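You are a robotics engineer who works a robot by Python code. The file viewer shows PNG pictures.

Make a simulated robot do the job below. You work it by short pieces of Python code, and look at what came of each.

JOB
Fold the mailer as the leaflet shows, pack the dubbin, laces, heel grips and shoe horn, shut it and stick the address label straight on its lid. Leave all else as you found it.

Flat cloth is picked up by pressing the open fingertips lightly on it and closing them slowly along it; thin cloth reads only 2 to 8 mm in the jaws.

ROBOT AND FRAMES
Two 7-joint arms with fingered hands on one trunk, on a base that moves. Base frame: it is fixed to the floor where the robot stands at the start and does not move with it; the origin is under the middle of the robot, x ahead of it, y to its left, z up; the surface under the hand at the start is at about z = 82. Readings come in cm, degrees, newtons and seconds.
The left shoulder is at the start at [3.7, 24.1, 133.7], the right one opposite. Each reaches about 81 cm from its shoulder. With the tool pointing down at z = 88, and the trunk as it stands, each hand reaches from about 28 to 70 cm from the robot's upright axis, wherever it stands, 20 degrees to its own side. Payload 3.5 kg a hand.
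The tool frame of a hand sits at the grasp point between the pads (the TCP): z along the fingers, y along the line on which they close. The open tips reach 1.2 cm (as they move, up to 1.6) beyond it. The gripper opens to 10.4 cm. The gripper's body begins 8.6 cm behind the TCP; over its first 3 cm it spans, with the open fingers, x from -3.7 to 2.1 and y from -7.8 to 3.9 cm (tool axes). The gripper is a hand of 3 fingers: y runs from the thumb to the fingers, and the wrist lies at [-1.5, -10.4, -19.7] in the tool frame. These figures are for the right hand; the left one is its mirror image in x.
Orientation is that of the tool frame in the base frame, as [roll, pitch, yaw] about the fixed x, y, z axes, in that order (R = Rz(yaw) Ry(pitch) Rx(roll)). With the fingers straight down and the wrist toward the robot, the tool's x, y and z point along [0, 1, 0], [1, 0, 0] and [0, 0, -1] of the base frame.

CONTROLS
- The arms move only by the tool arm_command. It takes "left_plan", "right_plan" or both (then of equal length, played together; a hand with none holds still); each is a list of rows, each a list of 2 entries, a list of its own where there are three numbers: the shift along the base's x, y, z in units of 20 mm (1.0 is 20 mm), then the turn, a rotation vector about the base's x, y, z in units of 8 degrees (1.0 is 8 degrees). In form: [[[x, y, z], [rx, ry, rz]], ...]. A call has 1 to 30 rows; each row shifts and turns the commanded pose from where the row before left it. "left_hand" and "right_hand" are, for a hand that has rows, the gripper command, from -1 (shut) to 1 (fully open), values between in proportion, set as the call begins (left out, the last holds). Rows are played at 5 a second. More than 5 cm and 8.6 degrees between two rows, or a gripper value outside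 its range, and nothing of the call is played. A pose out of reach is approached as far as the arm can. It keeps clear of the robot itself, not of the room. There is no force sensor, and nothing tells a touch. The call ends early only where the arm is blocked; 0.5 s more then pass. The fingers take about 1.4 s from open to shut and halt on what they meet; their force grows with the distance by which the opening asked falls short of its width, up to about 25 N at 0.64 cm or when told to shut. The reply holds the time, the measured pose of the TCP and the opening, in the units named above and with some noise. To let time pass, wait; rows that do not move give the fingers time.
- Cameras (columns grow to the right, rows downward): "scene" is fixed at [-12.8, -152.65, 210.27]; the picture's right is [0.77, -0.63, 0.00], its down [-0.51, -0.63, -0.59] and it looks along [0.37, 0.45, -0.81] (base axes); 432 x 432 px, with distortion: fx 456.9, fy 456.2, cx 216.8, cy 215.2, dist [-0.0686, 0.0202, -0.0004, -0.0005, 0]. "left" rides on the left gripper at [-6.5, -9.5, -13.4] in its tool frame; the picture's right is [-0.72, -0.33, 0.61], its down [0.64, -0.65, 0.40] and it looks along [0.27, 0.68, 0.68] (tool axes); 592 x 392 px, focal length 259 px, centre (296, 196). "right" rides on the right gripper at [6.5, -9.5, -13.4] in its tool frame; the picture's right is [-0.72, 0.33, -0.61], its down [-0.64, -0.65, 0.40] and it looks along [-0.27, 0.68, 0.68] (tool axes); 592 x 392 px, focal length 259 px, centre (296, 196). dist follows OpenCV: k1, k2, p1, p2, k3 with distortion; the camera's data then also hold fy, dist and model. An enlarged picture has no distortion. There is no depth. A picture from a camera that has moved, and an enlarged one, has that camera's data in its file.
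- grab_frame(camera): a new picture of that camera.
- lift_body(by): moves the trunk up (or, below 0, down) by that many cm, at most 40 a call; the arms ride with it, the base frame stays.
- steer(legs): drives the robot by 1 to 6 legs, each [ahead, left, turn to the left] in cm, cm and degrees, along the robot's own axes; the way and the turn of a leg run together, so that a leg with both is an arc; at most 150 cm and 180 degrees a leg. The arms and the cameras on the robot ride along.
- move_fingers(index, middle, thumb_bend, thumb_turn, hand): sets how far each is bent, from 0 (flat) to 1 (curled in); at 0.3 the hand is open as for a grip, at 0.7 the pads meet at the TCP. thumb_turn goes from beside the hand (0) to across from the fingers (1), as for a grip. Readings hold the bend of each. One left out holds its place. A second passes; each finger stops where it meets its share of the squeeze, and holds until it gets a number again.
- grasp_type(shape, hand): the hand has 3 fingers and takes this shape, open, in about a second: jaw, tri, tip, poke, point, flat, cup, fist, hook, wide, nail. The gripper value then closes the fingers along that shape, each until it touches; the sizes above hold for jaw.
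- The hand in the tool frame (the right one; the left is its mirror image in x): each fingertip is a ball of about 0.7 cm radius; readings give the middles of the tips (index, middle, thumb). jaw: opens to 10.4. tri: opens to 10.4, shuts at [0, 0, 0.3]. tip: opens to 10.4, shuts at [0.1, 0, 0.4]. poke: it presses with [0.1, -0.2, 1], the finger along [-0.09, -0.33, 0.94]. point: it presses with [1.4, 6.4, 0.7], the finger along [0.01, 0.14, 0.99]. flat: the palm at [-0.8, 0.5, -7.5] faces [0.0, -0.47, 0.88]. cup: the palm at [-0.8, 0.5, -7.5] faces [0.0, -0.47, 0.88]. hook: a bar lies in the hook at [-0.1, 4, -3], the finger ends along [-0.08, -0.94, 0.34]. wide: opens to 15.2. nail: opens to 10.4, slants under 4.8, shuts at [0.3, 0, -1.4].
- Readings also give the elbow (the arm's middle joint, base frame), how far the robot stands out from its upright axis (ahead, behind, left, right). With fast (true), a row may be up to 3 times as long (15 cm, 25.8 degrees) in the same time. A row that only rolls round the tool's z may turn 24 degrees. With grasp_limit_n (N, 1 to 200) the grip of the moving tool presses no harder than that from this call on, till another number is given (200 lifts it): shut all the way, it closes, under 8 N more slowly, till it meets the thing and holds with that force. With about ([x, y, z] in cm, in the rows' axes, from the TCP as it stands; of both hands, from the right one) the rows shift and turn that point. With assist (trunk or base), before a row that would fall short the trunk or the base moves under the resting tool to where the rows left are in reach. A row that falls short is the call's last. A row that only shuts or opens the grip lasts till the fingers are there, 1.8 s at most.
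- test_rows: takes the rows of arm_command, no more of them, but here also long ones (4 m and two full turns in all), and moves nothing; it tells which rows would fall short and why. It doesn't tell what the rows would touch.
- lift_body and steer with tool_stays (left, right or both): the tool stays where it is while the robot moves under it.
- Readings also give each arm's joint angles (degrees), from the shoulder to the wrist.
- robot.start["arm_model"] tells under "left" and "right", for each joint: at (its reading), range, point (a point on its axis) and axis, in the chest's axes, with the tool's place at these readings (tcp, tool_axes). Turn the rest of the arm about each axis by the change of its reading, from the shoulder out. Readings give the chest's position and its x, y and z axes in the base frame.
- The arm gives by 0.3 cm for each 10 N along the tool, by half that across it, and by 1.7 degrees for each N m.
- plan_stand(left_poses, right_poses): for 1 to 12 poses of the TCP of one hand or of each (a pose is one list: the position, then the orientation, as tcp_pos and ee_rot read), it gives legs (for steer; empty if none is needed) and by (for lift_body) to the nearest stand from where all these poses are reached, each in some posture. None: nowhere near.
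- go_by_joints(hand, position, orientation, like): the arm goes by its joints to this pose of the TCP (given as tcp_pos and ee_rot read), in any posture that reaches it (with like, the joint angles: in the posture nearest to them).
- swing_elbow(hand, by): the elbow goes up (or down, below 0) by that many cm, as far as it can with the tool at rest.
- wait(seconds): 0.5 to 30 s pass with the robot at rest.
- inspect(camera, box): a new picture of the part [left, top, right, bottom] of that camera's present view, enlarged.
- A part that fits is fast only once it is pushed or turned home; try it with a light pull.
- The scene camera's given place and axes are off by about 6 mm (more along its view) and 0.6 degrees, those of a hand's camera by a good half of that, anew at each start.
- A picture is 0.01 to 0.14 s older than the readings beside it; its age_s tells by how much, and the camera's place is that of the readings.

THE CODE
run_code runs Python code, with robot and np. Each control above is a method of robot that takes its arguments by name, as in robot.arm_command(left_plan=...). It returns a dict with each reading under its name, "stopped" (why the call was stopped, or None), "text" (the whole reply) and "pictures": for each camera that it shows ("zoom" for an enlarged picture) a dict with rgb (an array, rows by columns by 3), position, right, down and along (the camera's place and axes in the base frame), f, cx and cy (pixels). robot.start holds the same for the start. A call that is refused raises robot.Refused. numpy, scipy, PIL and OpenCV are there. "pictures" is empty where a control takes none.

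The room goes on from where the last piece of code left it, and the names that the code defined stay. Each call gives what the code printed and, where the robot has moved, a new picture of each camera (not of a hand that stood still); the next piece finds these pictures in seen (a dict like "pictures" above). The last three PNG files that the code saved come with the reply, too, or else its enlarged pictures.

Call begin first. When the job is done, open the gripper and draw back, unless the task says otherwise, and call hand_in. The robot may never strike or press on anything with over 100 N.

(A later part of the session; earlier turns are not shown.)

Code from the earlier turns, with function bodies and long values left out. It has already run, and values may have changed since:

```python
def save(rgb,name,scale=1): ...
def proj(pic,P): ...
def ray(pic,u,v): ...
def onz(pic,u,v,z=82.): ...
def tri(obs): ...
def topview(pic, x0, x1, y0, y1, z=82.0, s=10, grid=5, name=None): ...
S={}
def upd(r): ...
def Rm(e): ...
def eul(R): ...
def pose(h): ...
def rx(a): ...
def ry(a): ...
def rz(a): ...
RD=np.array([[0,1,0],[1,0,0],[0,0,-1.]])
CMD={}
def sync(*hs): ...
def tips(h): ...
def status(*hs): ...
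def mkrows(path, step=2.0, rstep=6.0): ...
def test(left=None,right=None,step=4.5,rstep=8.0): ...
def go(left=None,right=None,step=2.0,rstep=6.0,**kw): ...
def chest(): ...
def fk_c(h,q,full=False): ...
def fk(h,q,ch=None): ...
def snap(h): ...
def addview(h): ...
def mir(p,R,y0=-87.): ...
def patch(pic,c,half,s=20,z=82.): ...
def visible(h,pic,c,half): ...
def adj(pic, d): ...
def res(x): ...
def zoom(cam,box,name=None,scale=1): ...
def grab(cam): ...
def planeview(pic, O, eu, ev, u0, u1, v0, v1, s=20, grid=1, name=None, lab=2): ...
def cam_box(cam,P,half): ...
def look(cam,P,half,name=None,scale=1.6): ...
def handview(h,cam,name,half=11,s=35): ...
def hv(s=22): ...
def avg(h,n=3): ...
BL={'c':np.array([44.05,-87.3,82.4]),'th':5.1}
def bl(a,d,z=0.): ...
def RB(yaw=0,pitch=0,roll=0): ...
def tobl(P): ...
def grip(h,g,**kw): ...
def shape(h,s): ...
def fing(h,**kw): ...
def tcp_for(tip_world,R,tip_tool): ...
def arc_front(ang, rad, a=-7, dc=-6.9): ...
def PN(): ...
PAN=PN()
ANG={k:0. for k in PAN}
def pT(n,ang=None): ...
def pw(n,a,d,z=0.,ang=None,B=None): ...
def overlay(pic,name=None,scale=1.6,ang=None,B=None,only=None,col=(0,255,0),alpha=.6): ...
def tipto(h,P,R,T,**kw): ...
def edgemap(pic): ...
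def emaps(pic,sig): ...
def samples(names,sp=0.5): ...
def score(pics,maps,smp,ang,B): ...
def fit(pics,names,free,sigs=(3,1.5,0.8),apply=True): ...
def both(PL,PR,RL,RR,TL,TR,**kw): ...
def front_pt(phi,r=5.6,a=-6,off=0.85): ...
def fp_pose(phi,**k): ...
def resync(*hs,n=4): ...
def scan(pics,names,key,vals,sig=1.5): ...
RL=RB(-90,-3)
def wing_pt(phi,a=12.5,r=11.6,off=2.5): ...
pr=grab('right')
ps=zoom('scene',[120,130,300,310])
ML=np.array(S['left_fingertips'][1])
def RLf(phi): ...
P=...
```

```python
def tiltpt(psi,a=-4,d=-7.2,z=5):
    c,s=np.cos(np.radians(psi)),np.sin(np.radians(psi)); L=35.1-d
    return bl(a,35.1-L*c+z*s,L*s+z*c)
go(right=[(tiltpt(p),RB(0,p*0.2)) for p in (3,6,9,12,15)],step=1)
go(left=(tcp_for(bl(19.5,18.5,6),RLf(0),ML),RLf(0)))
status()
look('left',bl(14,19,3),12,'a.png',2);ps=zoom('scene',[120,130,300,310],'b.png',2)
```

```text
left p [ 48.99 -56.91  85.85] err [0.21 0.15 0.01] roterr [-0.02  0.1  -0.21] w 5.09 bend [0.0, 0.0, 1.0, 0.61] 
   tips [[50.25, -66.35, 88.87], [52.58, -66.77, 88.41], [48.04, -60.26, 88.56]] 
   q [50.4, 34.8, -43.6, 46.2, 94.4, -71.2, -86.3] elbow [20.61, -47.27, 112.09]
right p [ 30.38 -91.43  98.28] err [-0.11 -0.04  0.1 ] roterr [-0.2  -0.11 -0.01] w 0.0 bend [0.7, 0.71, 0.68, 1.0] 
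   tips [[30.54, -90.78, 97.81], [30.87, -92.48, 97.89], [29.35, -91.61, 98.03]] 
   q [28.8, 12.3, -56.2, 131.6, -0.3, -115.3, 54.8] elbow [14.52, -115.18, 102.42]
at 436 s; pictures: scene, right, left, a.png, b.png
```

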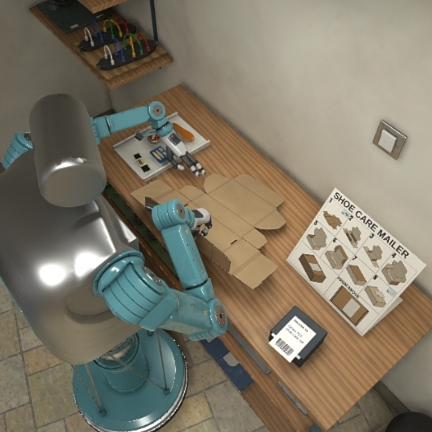

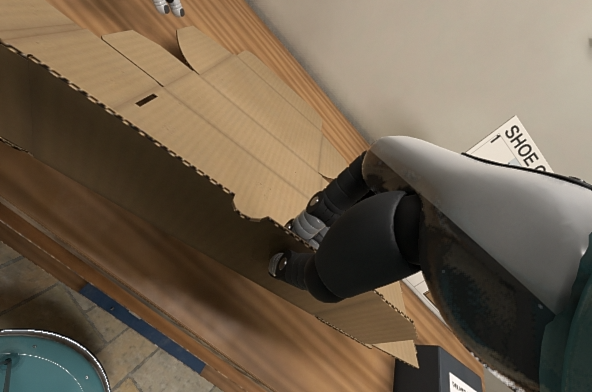

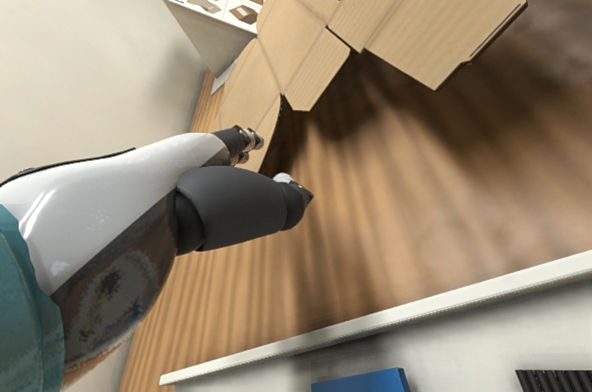

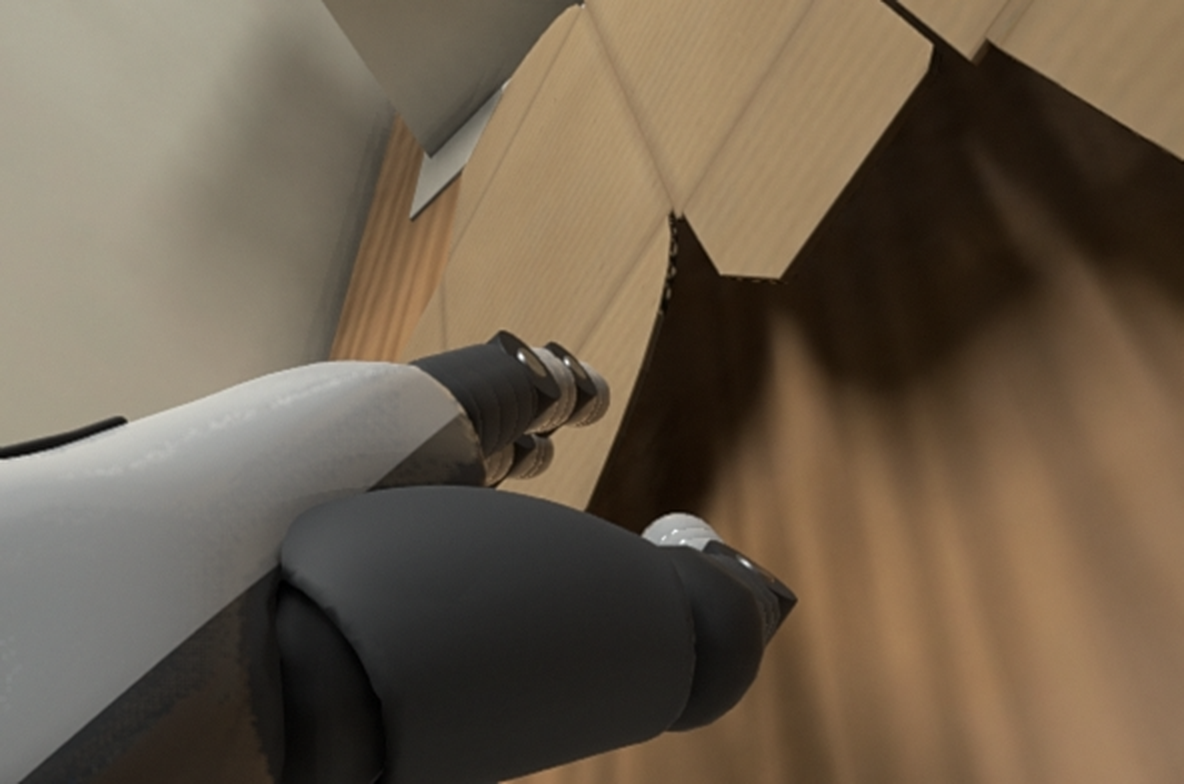

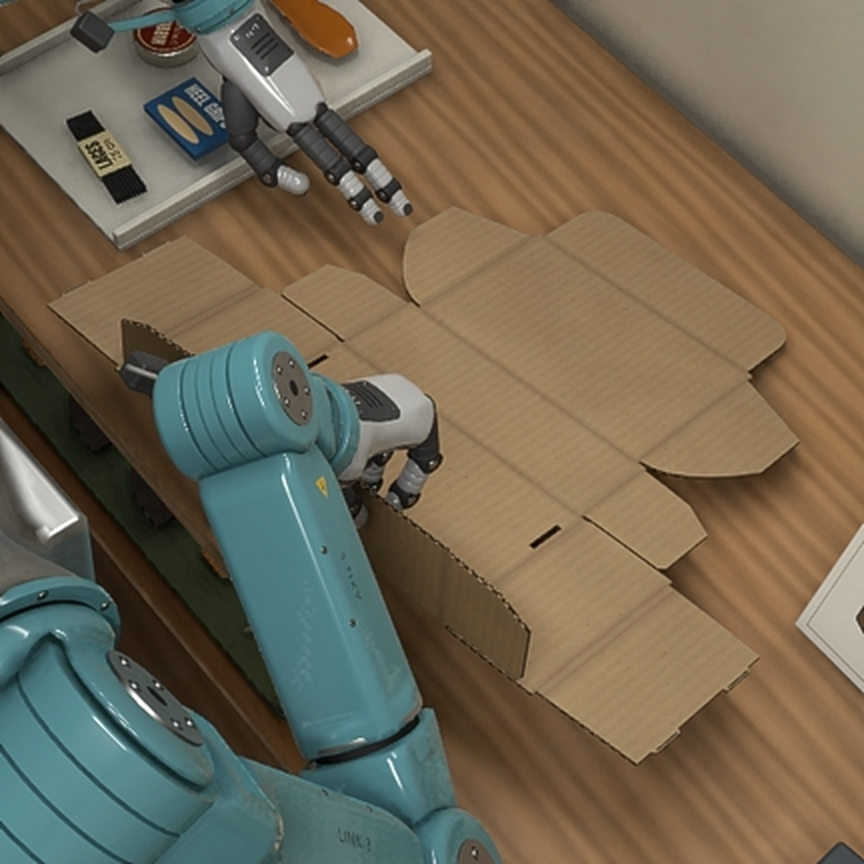

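```python
pl=look('left',bl(14,19,3),12)
for (u1,v1),(u2,v2) in (((675,215),(418,305)),((720,274),(364,272)),((781,278),(329,264)),((933,48),(283,294))):
    P_,e=tri([(pl,u1/2,v1/2),(ps,u2/2,v2/2)]);print(tobl(P_),np.round(e,2))
for uv,z in (((412,229),3.7),((454,206),2.5),((600,211),0),((784,335),0)):
    print(tobl(onz(ps,uv[0]/2,uv[1]/2,82.4+z)))
```

```text
[12.44 13.99  4.81] [0.04 0.04]
[17.2  12.9   5.13] [0.05 0.05]
[19.37 11.39  5.3 ] [0.04 0.04]
[18.51  6.49  6.65] [0.01 0.01]
[18.96 19.1   3.7 ]
[19.38 23.69  2.5 ]
[13.09 33.35  0.  ]
[-4.89 35.12  0.  ]
at 436 s; pictures: 615_zoom.png
```

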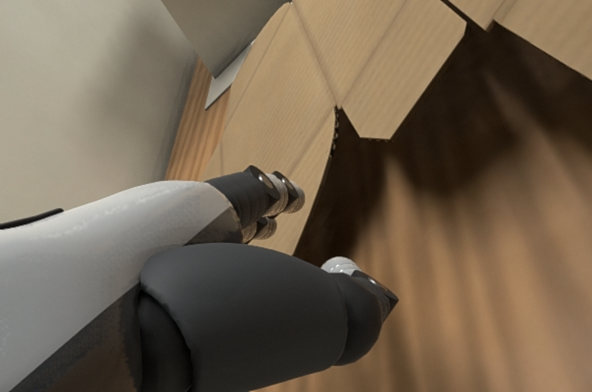

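```python
go(right=(CMD['right'][0],rz(-7)@CMD['right'][1]),rstep=1.2)
upd(robot.wait(seconds=.5))
pl=look('left',bl(14,19,3),12,'a.png',2);ps=zoom('scene',[120,130,300,310],'b.png',2)
```

```text
at 438 s; pictures: scene, right, a.png, b.png
```

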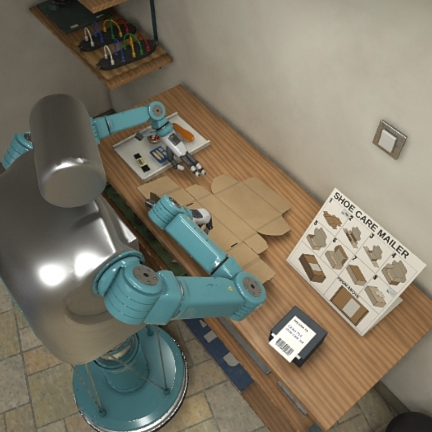

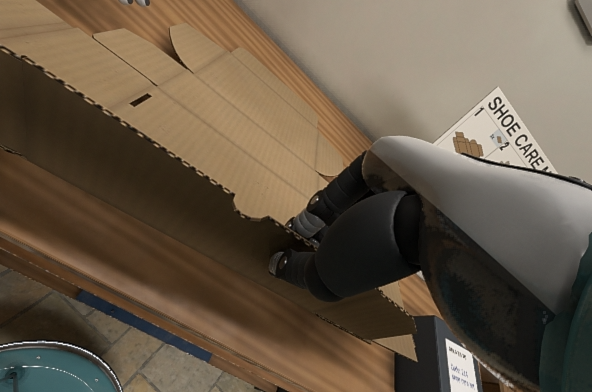

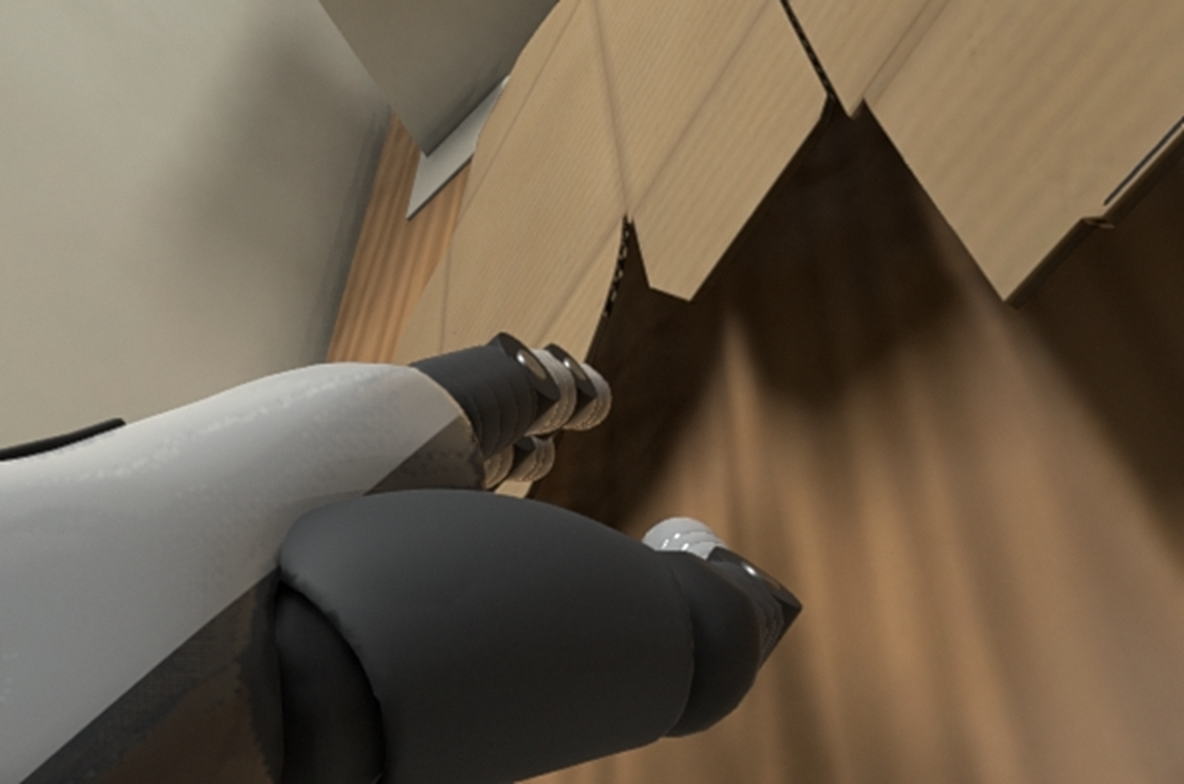

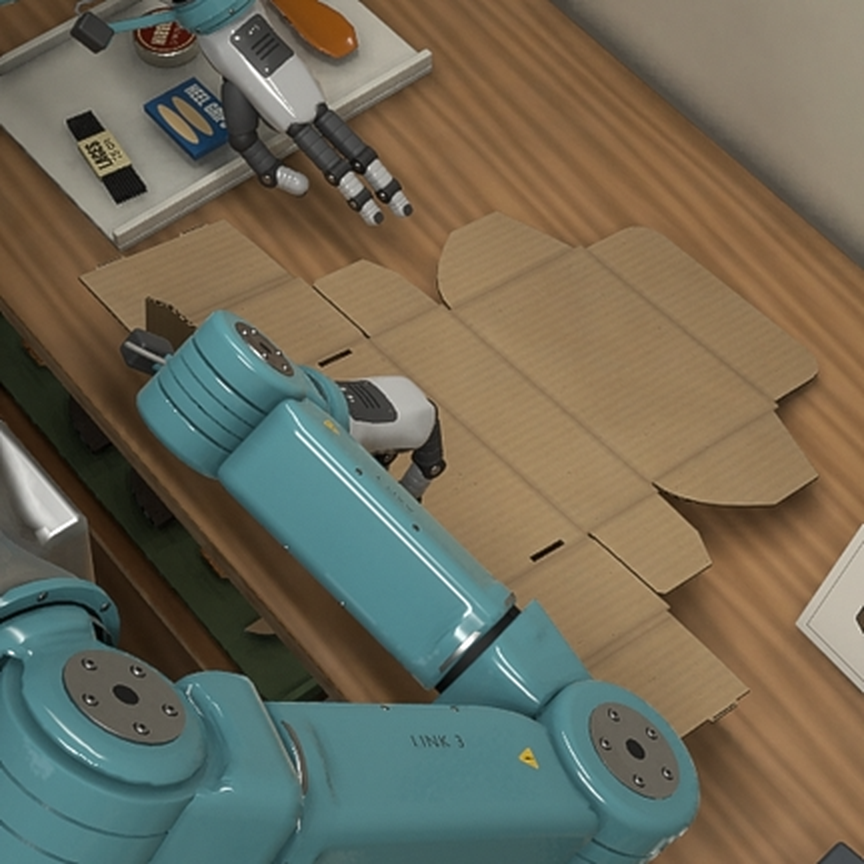

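```python
for (u1,v1),(u2,v2) in (((628,218),(448,308)),((650,287),(394,272)),((690,299),(361,261)),((828,98),(313,285))):
    P_,e=tri([(pl,u1/2,v1/2),(ps,u2/2,v2/2)]);print(tobl(P_),np.round(e,2))
for uv,z in (((454,231),3.7),((498,212),2.5),((640,227),0),((818,365),0)):
    print(tobl(onz(ps,uv[0]/2,uv[1]/2,82.4+z)))
R=RLf(0)
tipto('left',bl(18.3,19.0,4),R,ML,step=1);tipto('left',bl(18.0,19.0,0.9),R,ML,step=1)
status('left')
tipto('left',bl(13.3,19.2,0.9),R,ML,step=0.8)
status('left')
pl=look('left',bl(14,19,3),8,'a.png',2);ps=zoom('scene',[170,150,260,240],'b.png',2)
```

```text
[10.74 15.45  4.92] [0.02 0.02]
[15.73 14.67  5.26] [0.13 0.13]
[17.97 13.43  5.5 ] [0.14 0.14]
[17.59  8.57  6.86] [0.04 0.04]
[16.72 21.33  3.7 ]
[16.69 25.81  2.5 ]
[ 9.84 34.53  0.  ]
[-8.5  34.94  0.  ]
left p [ 49.33 -58.6   80.67] err [-0.01 -0.06 -0.07] roterr [-0.02  0.1  -0.21] w 5.11 bend [0.0, 0.0, 1.0, 0.62] 
   tips [[50.59, -68.04, 83.69], [52.92, -68.46, 83.23], [48.44, -61.89, 83.29]] 
   q [53.1, 25.1, -43.1, 26.7, 93.7, -68.6, -98.4] elbow [23.1, -52.12, 111.8]
left p [ 49.53 -63.28  80.92] err [-0.22 -0.06  0.18] roterr [ 0.17  0.15 -0.21] w 5.15 bend [0.0, 0.0, 1.0, 0.62] 
   tips [[50.79, -72.73, 83.91], [53.12, -73.15, 83.44], [48.53, -66.46, 83.68]] 
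   q [50.3, 24.1, -44.3, 36.7, 90.5, -65.0, -88.9] elbow [22.31, -52.57, 110.87]
at 442 s; pictures: scene, left, a.png, b.png
```

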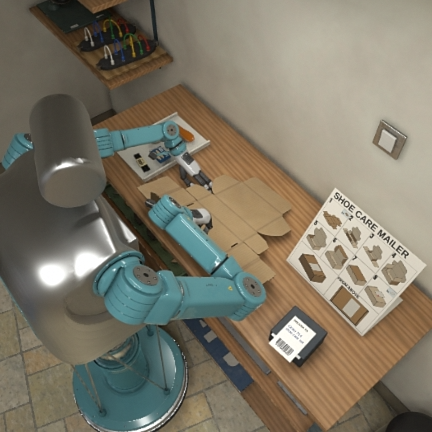

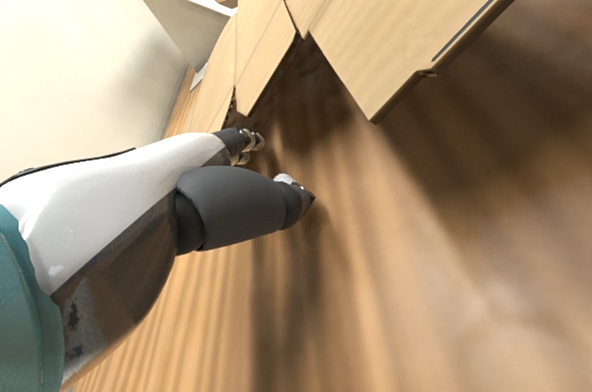

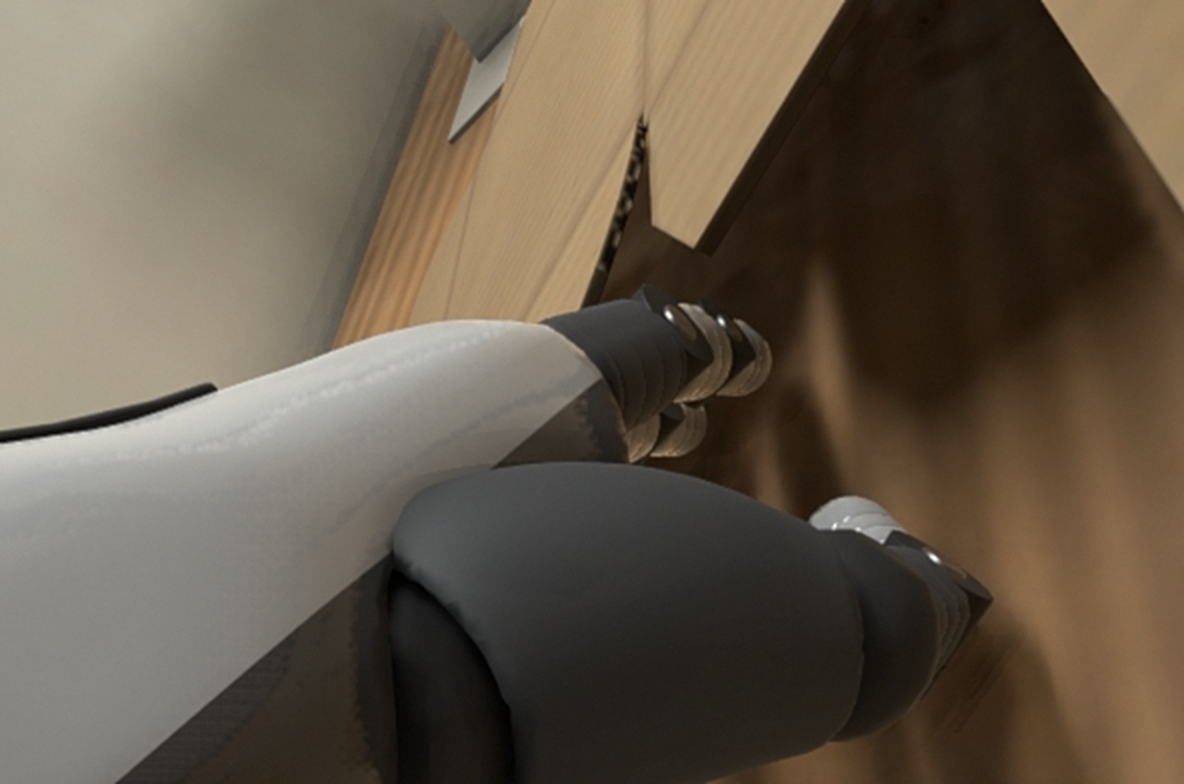

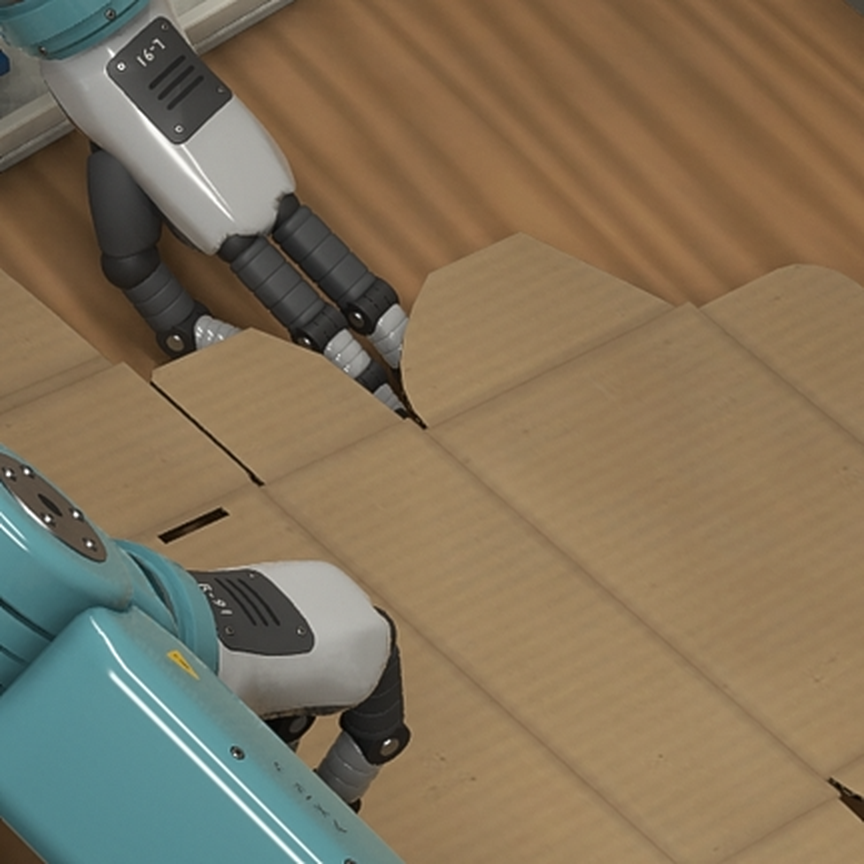

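```python
tipto('left',bl(12.3,19.0,0.9),R,ML,step=0.5)
RR=rz(-7)@RB()
go(right=[(bl(-4,-5.8,12.5),RR),(bl(-4,-6.8,9.3),RR),(bl(-4,-7.2,7),RR),(bl(-4,-7.3,5.05),RR)],step=0.8)
status()
ps=zoom('scene',[120,130,300,310],'a.png',2)
grip('right',-0.3,grasp_limit_n=200)
go(right=(bl(-4,-7.3,13),RR),step=1.5)
ps=zoom('scene',[120,130,300,310],'b.png',2)
```

```text
left p [ 49.47 -64.15  80.86] err [-0.12  0.08  0.12] roterr [ 0.27  0.17 -0.11] w 5.08 bend [0.0, 0.0, 1.0, 0.62] 
   tips [[50.75, -73.6, 83.83], [53.37, -74.52, 84.06], [48.58, -67.45, 83.61]] 
   q [49.6, 23.9, -44.6, 38.5, 89.8, -64.2, -87.1] elbow [22.56, -52.61, 110.14]
right p [ 27.5  -91.52  87.53] err [-0.15 -0.01  0.08] roterr [-0.02 -0.2  -0.01] w 0.0 bend [0.7, 0.71, 0.68, 1.0] 
   tips [[27.9, -90.88, 87.16], [27.82, -92.53, 87.2], [26.49, -91.44, 87.27]] 
   q [44.5, 22.6, -93.1, 122.2, 2.5, -102.3, 97.0] elbow [19.39, -120.0, 106.88]
!! ["right hand out of reach, approached as far as the arm can: row 4 (row 4: the arm would meet the robot's body; short by 1.3 cm and 0.0 degrees)"]
at 449 s; pictures: scene, right, left, a.png, b.png
```

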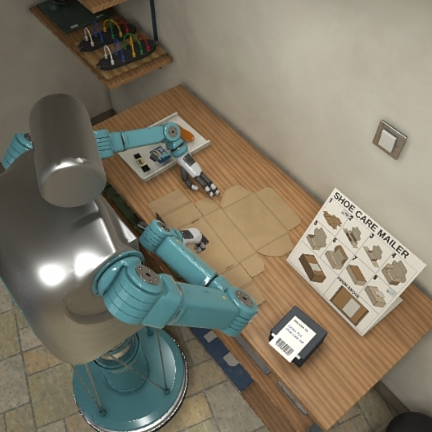

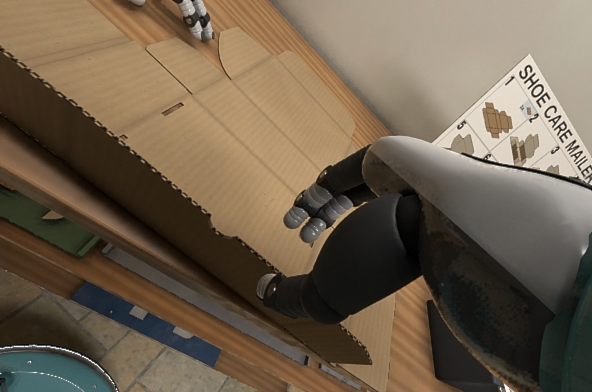

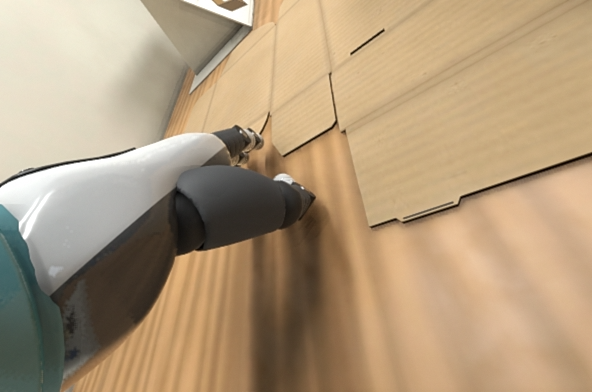

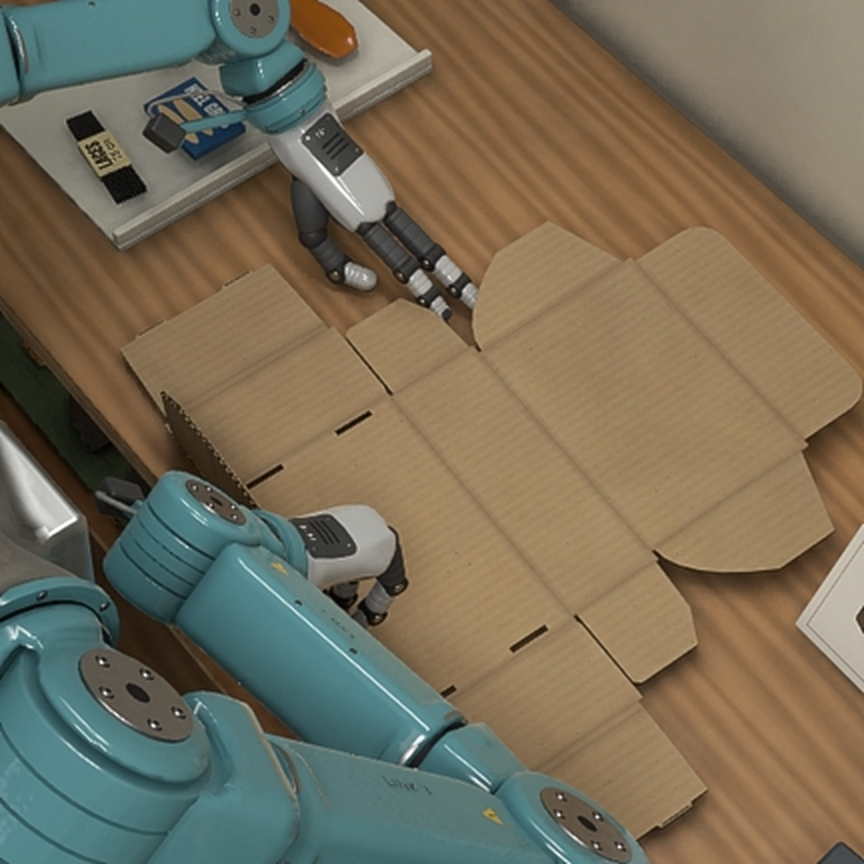

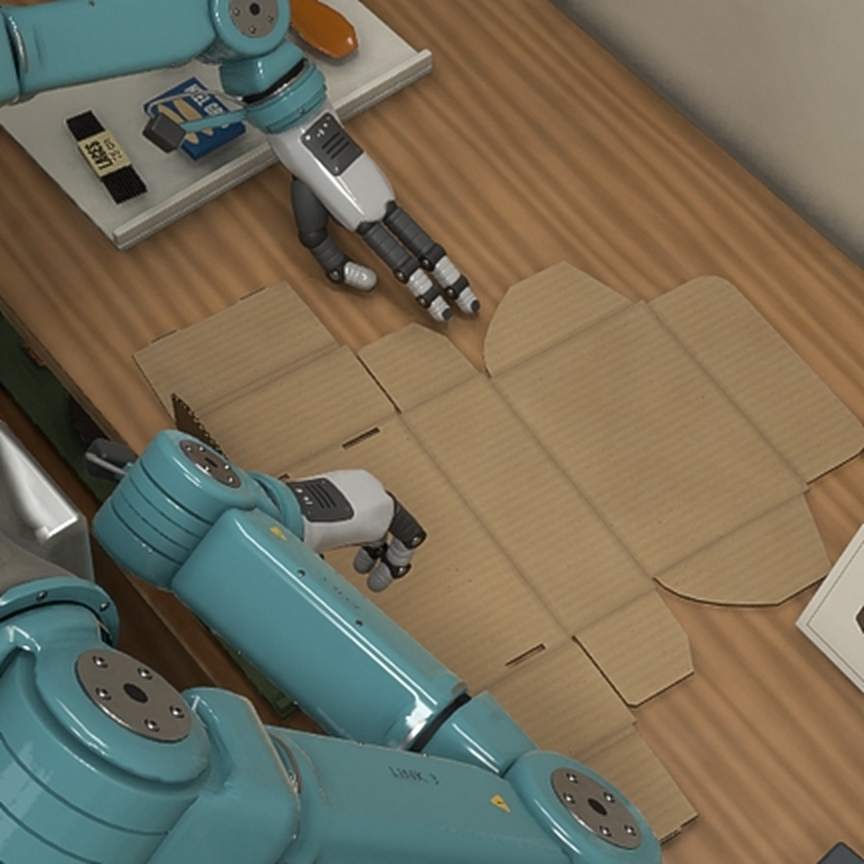

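```python
go(right=(CMD['right'][0]+[6,-2,5],RB(10)))
go(left=(CMD['left'][0]+[-2,3,10],None))
shape('left','nail');grip('left',-0.2);robot.wait(seconds=1);fing('left',index=0,middle=0);upd(robot.wait(seconds=2.5))
resync('left','right');print(S['left_fingertips'])
pl,pr=grab('left'),grab('right');ps=zoom('scene',[120,140,310,330])
A=onz(ps,0,0)
def guess(pic,p1,ad1,p2,ad2,z=82.4):
    P1=onz(pic,*p1,z);P2=onz(pic,*p2,z)
    th=np.degrees(np.arctan2((P2-P1)[1],(P2-P1)[0])-np.arctan2(ad2[0]-ad1[0],ad2[1]-ad1[1]))
    BL['th']=(th+180)%360-180;BL['c']=P1-rz(th)@np.array([ad1[1],ad1[0],0]);BL['c'][2]=82.4;print(BL)
ps0=zoom('scene',[120,130,300,310])
guess(ps0,(490/2,376/2),(10.6,14.4),(654/2,578/2),(-10.6,14.4))
fit([pl,pr,ps],list(PAN),['x','y','th','front'])
overlay(ps,'a.png',2);overlay(pl,'b.png',2);
```

```text
[[-1.25, 9.6, -2.54], [1.07, 10.57, -2.11], [-0.05, -2.96, -1.52]]
{'c': array([ 35.05, -88.55,  82.4 ]), 'th': np.float64(-6.537380051404114)}
fit [ 34.74 -88.11  82.4 ] -6.56 {'front': np.float64(89.7)}
at 462 s; pictures: scene, right, left, a.png, b.png
```

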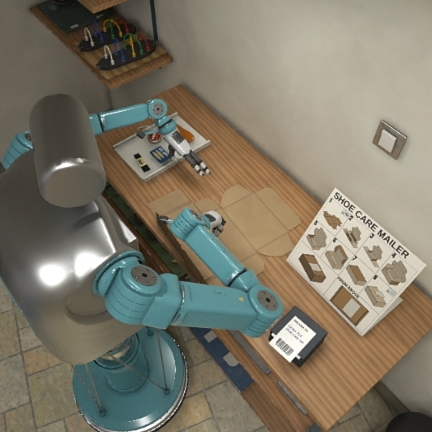

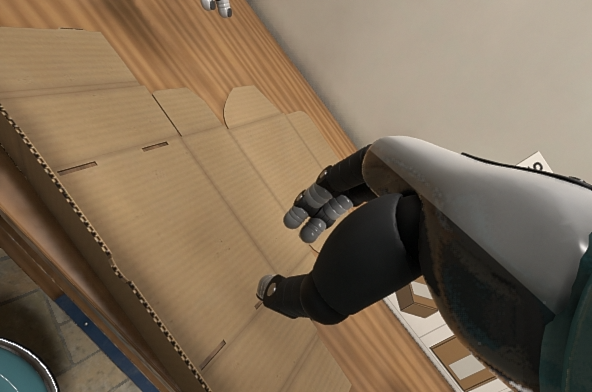

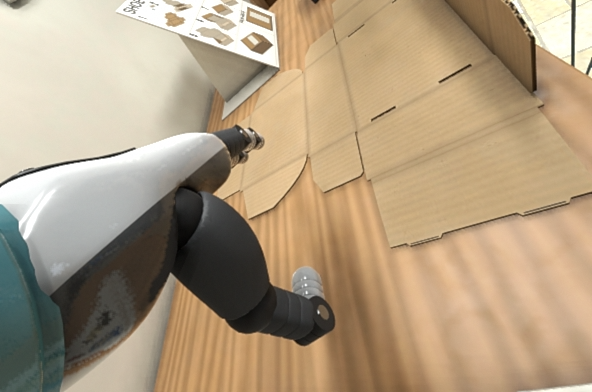

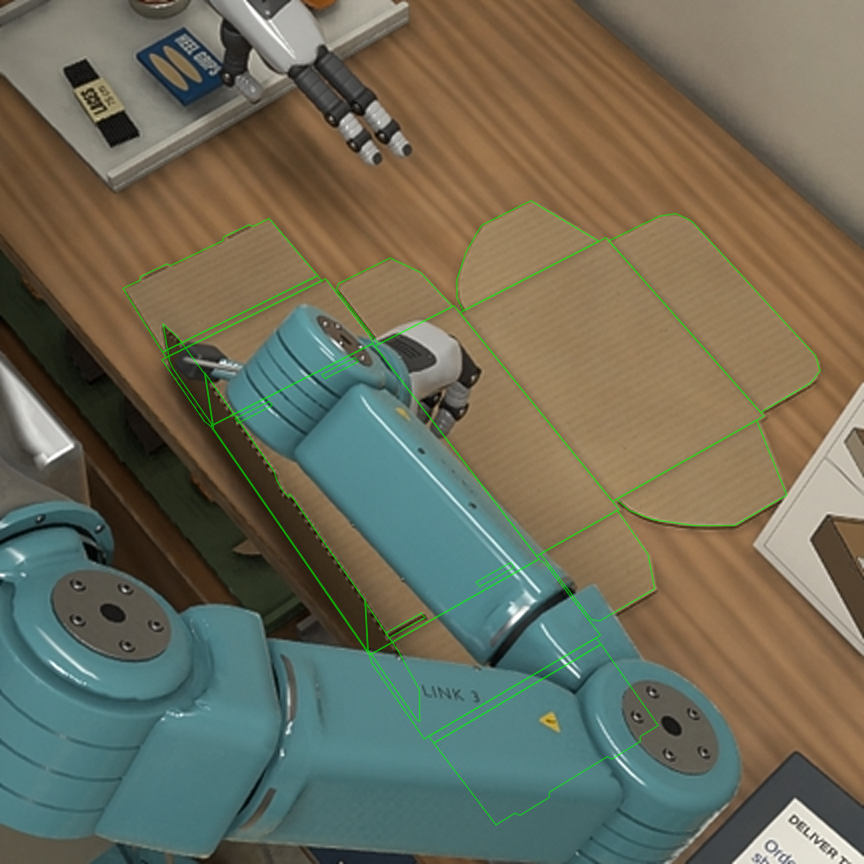

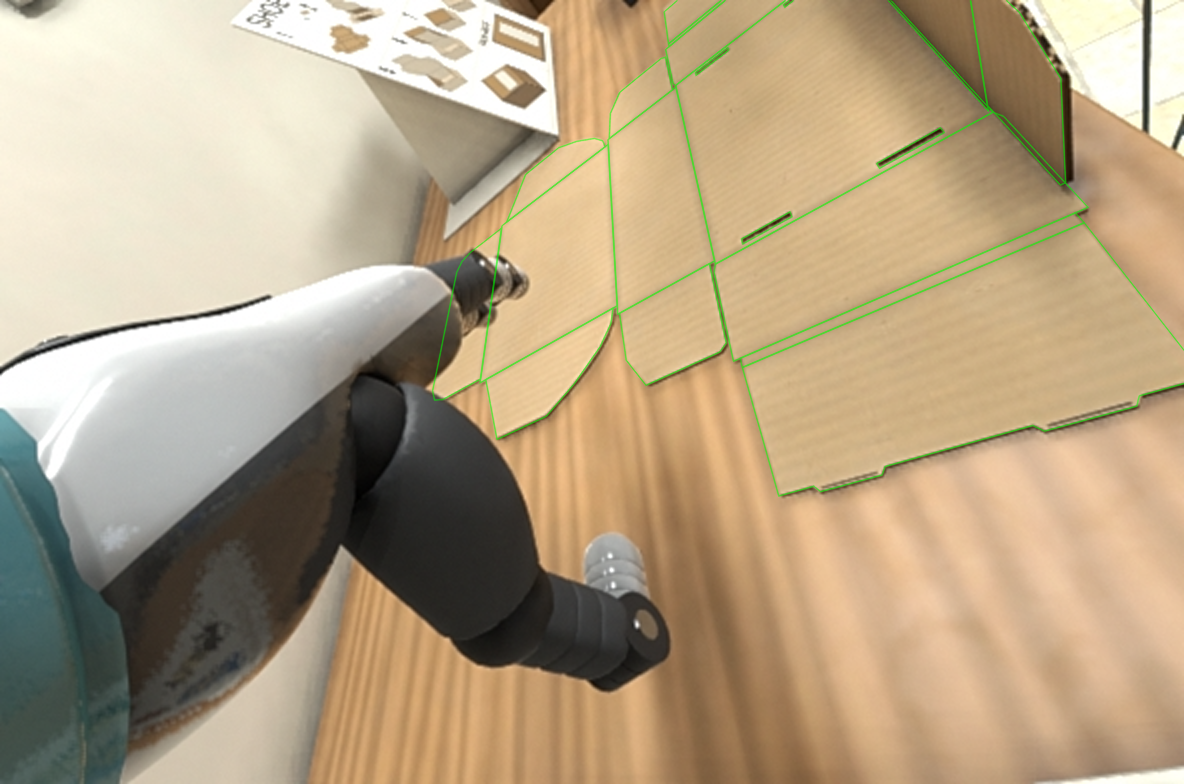

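```python
upd(robot.steer(legs=[[-2,8,-15]],tool_stays='both'));resync('left','right');print(S['robot x, y, heading'],S['chest position']);status()
TL=np.array(S['left_fingertips'][2])
RW=rz(-75)@ry(-18)@RD
print(test(left=[(tcp_for([52,-66,90],RW,TL),RW),(tcp_for([52,-66,83.4],RW,TL),RW),(tcp_for([53,-72,83.4],RW,TL),RW)]))
Pp=bl(-4,-7.3,5)
print(test(right=[(Pp+[0,0,7],RB()),(Pp,RB()),(Pp+[2.5,0,9],RD)]))
```

```text
[-4.97, -78.77, -14.7] [-2.38, -79.58, 128.93]
left p [ 47.63 -60.91  90.65] err [0. 0. 0.] roterr [-0.01  0.02 -0.02] w 11.11 bend [0.0, 0.0, 0.4, 1.0] 
   tips [[48.75, -70.39, 93.65], [51.24, -70.78, 93.28], [46.83, -57.99, 92.02]] 
   q [32.9, 57.0, -39.8, 89.2, 91.9, -55.8, -52.2] elbow [22.05, -35.82, 114.14]
right p [ 33.48 -93.24  96.46] err [-0.  0.  0.] roterr [ 0. -0. -0.] w 3.85 bend [0.56, 0.56, 0.55, 1.0] 
   tips [[35.95, -92.19, 96.12], [36.09, -93.81, 96.11], [30.85, -93.69, 96.19]] 
   q [62.5, 32.6, -82.3, 121.5, 30.6, -76.0, 60.9] elbow [12.16, -122.39, 114.9]
every row is in reach
left fingertips at the last pose, as now bent (base frame): [[54.9, -83.5, 88.3], [57.4, -84.0, 88.1], [53.0, -72.1, 83.4]]
every row is in reach
right fingertips at the last pose, as now bent (base frame): [[32.1, -90.7, 96.0], [32.0, -92.4, 96.0], [26.9, -91.2, 96.1]]
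at 467 s; pictures: scene
```

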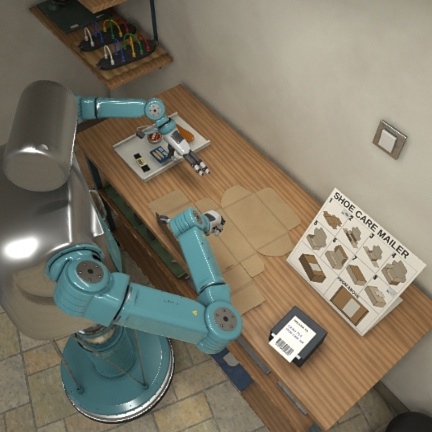

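```python
go(left=(tcp_for([52,-62,91],RW,TL),RW))
go(right=(Pp+[0,0,6],RB()));go(right=(Pp,RB()),step=1.2)
grip('right',-1,grasp_limit_n=10);upd(robot.wait(seconds=.5))
go(right=[(Pp+[0.7,0,3],RB()),(Pp+[1.5,0,6],RB(2)),(Pp+[2.2,0,9],RB(4))],step=1,rstep=1.5)
upd(robot.wait(seconds=.5))
def tiltB(): pass
pl=grab('left');save(pl['rgb'],'a.png',2);ps=zoom('scene',[120,130,300,310],'b.png',2)
```

```text
at 477 s; pictures: scene, right, left, a.png, b.png
```

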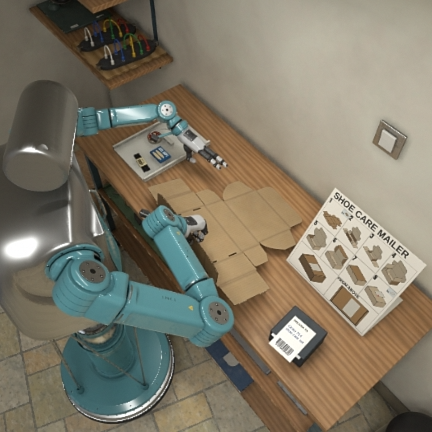

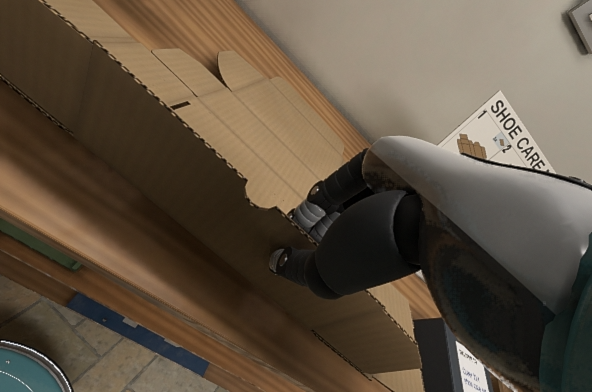

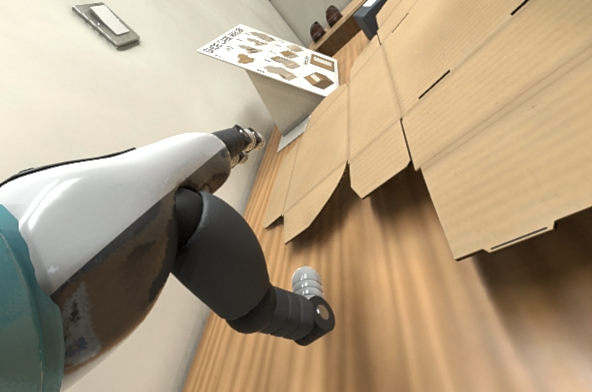

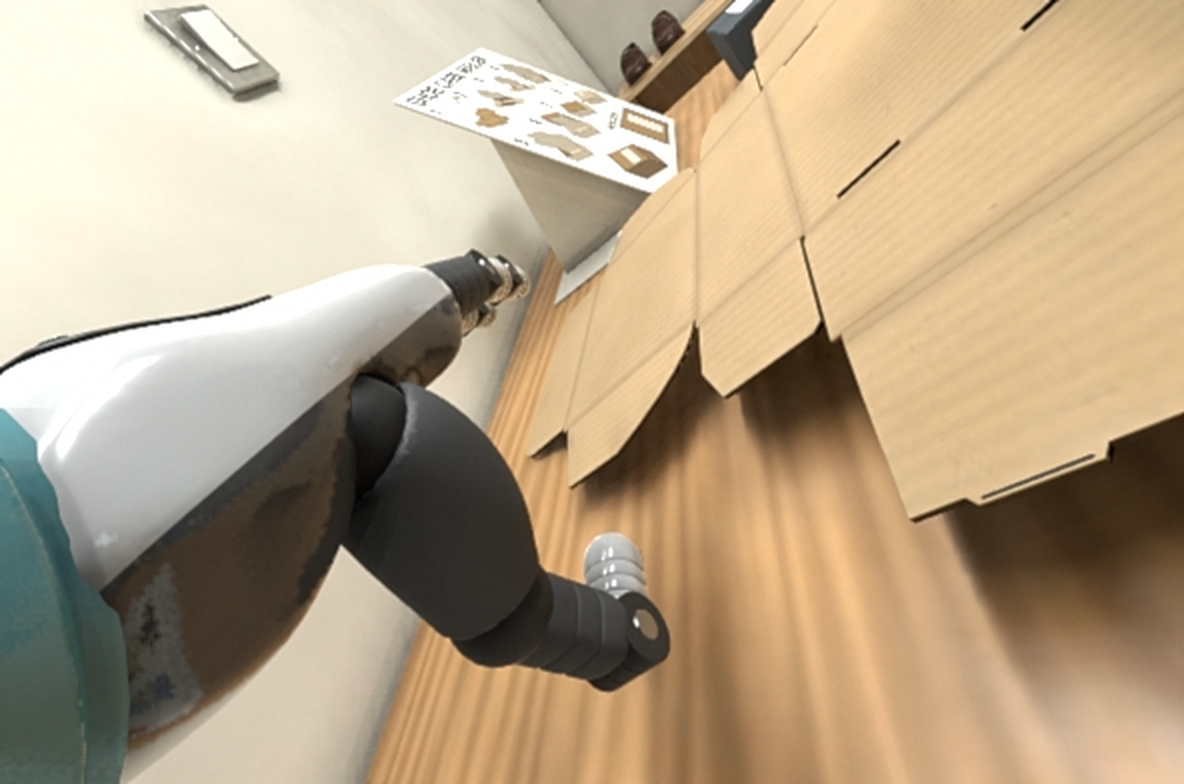

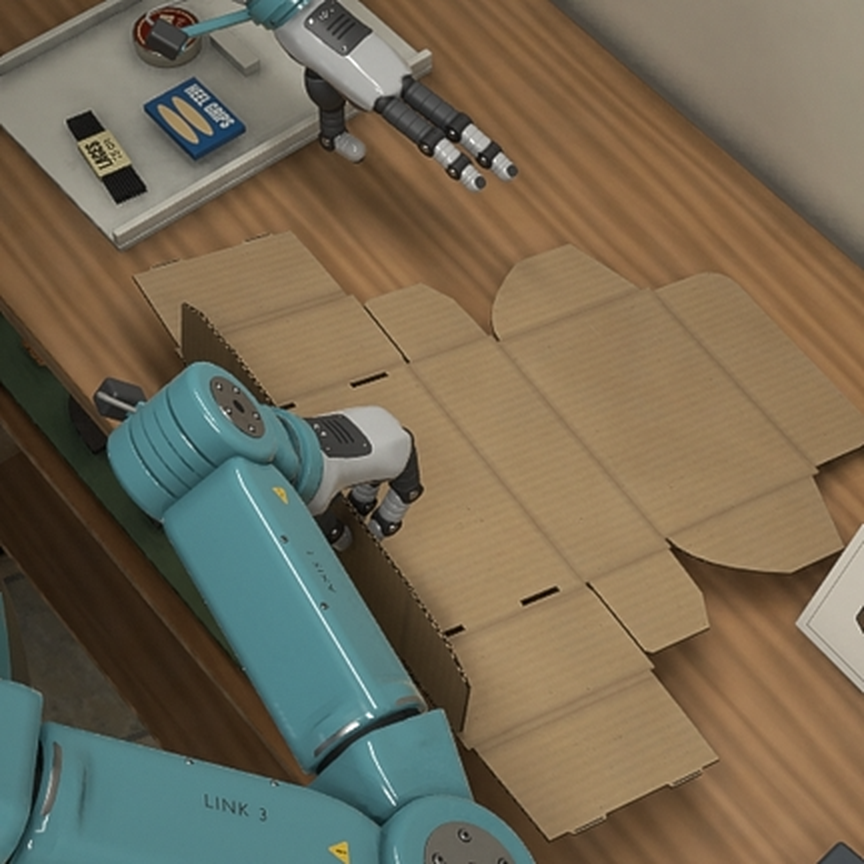

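```python
grip('right',-1,grasp_limit_n=25);upd(robot.wait(seconds=.5));print(S['right_fingertips'])
p,R=CMD['right']
go(right=(p+[-1,0,0],rz(10)@R),rstep=1.5)
upd(robot.wait(seconds=.5));print(S['right_fingertips'])
pl=grab('left');save(pl['rgb'],'a.png',2);ps=zoom('scene',[120,130,300,310],'b.png',2)
```

```text
[[0.51, 0.46, 0.35], [-1.12, 0.56, 0.29], [0.01, -0.71, 0.19]]
[[0.46, 0.53, 0.45], [-1.09, 0.42, 0.29], [0.08, -0.64, 0.23]]
at 480 s; pictures: scene, right, a.png, b.png
```

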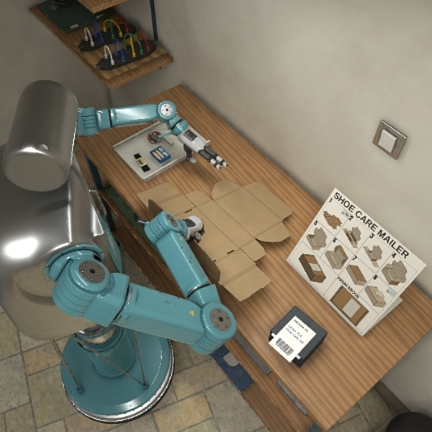

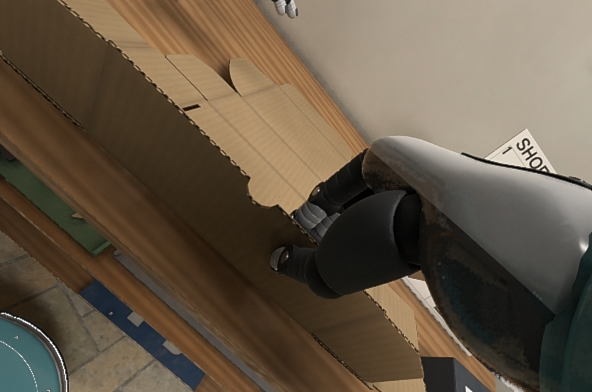

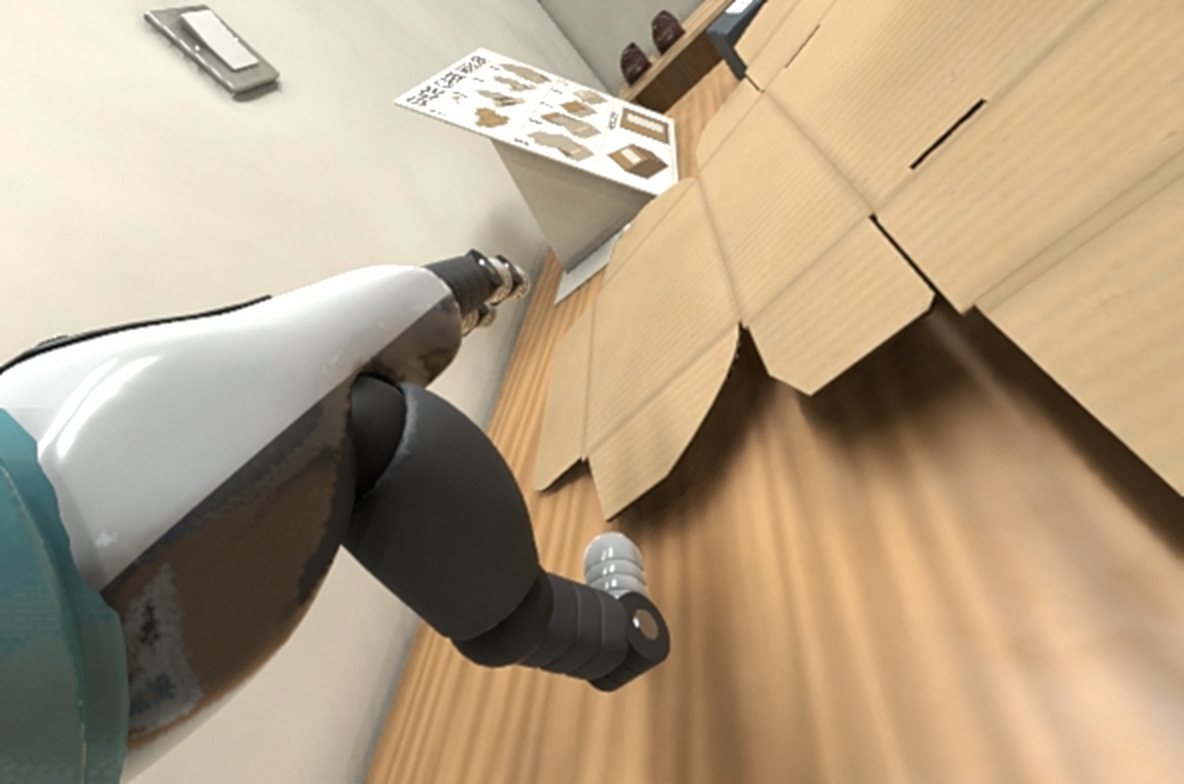

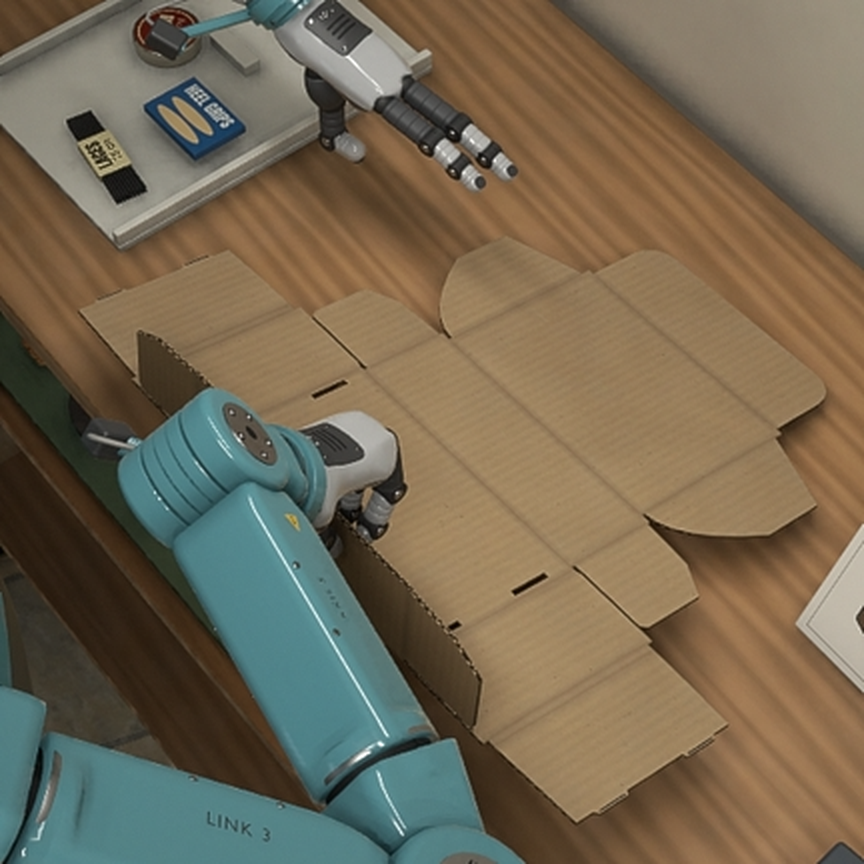

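```python
for (u1,v1),(u2,v2) in (((742,323),(449,336)),((771,372),(396,299)),((809,392),(363,290)),((667,476),(460,259)),((607,519),(505,236)),((585,459),(592,274))):
    P_,e=tri([(pl,u1/2,v1/2),(ps,u2/2,v2/2)]);print(P_,np.round(e,2))
for uv,z in (((650,516),3.5),((779,435),1.2)):
    print(onz(ps,uv[0]/2,uv[1]/2,82.4+z))
```

```text
[ 48.61 -77.14  86.13] [0.11 0.11]
[ 47.74 -72.16  86.38] [0.02 0.02]
[ 46.5  -69.94  86.36] [0.08 0.08]
[ 54.59 -71.13  84.75] [0.08 0.08]
[ 59.12 -71.04  84.01] [0.07 0.07]
[ 62.22 -77.63  83.29] [0.07 0.07]
[ 49.68 -97.77  85.9 ]
[ 62.65 -97.44  83.6 ]
at 480 s; pictures: none, as the robot has not moved
```

```python
tipto('left',[51.6,-69.5,86],RW,TL,step=1.5);tipto('left',[51.6,-69.8,83.35],RW,TL,step=1)
status('left')
tipto('left',[52.7,-74.4,83.35],RW,TL,step=0.7)
status('left');look('left',tips('left')[2],5,'a.png')
p,R=CMD['right'];print(p)
go(right=[(p+[-0.8,0,-3],R),(p+[-1.3,0,-6],R),(p+[-1.5,0,-8.5],R)],step=0.8)
look('left',tips('left')[2],5,'b.png');ps=zoom('scene',[120,130,300,310],'c.png',2)
```

```text
left p [ 52.36 -72.81  82.8 ] err [-0.14  0.15 -0.02] roterr [-0.2   0.36  0.2 ] w 11.11 bend [0.0, 0.0, 0.4, 1.0] 
   tips [[53.38, -81.17, 88.21], [55.89, -81.58, 88.08], [51.45, -69.65, 83.33]] 
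   q [36.3, 29.9, -36.4, 57.1, 98.8, -49.9, -78.5] elbow [24.81, -47.98, 107.15]
left p [ 53.61 -77.43  82.76] err [ 0.01  0.13 -0.06] roterr [-0.01  0.41 -0.  ] w 11.11 bend [0.0, 0.0, 0.4, 1.0] 
   tips [[54.6, -85.81, 88.14], [57.11, -86.23, 88.01], [52.72, -74.27, 83.3]] 
   q [40.8, 23.3, -38.3, 50.7, 95.7, -48.2, -77.5] elbow [26.49, -51.49, 107.42]
[ 28.23 -91.25  96.4 ]
at 488 s; pictures: scene, right, left, a.png, b.png, c.png
```

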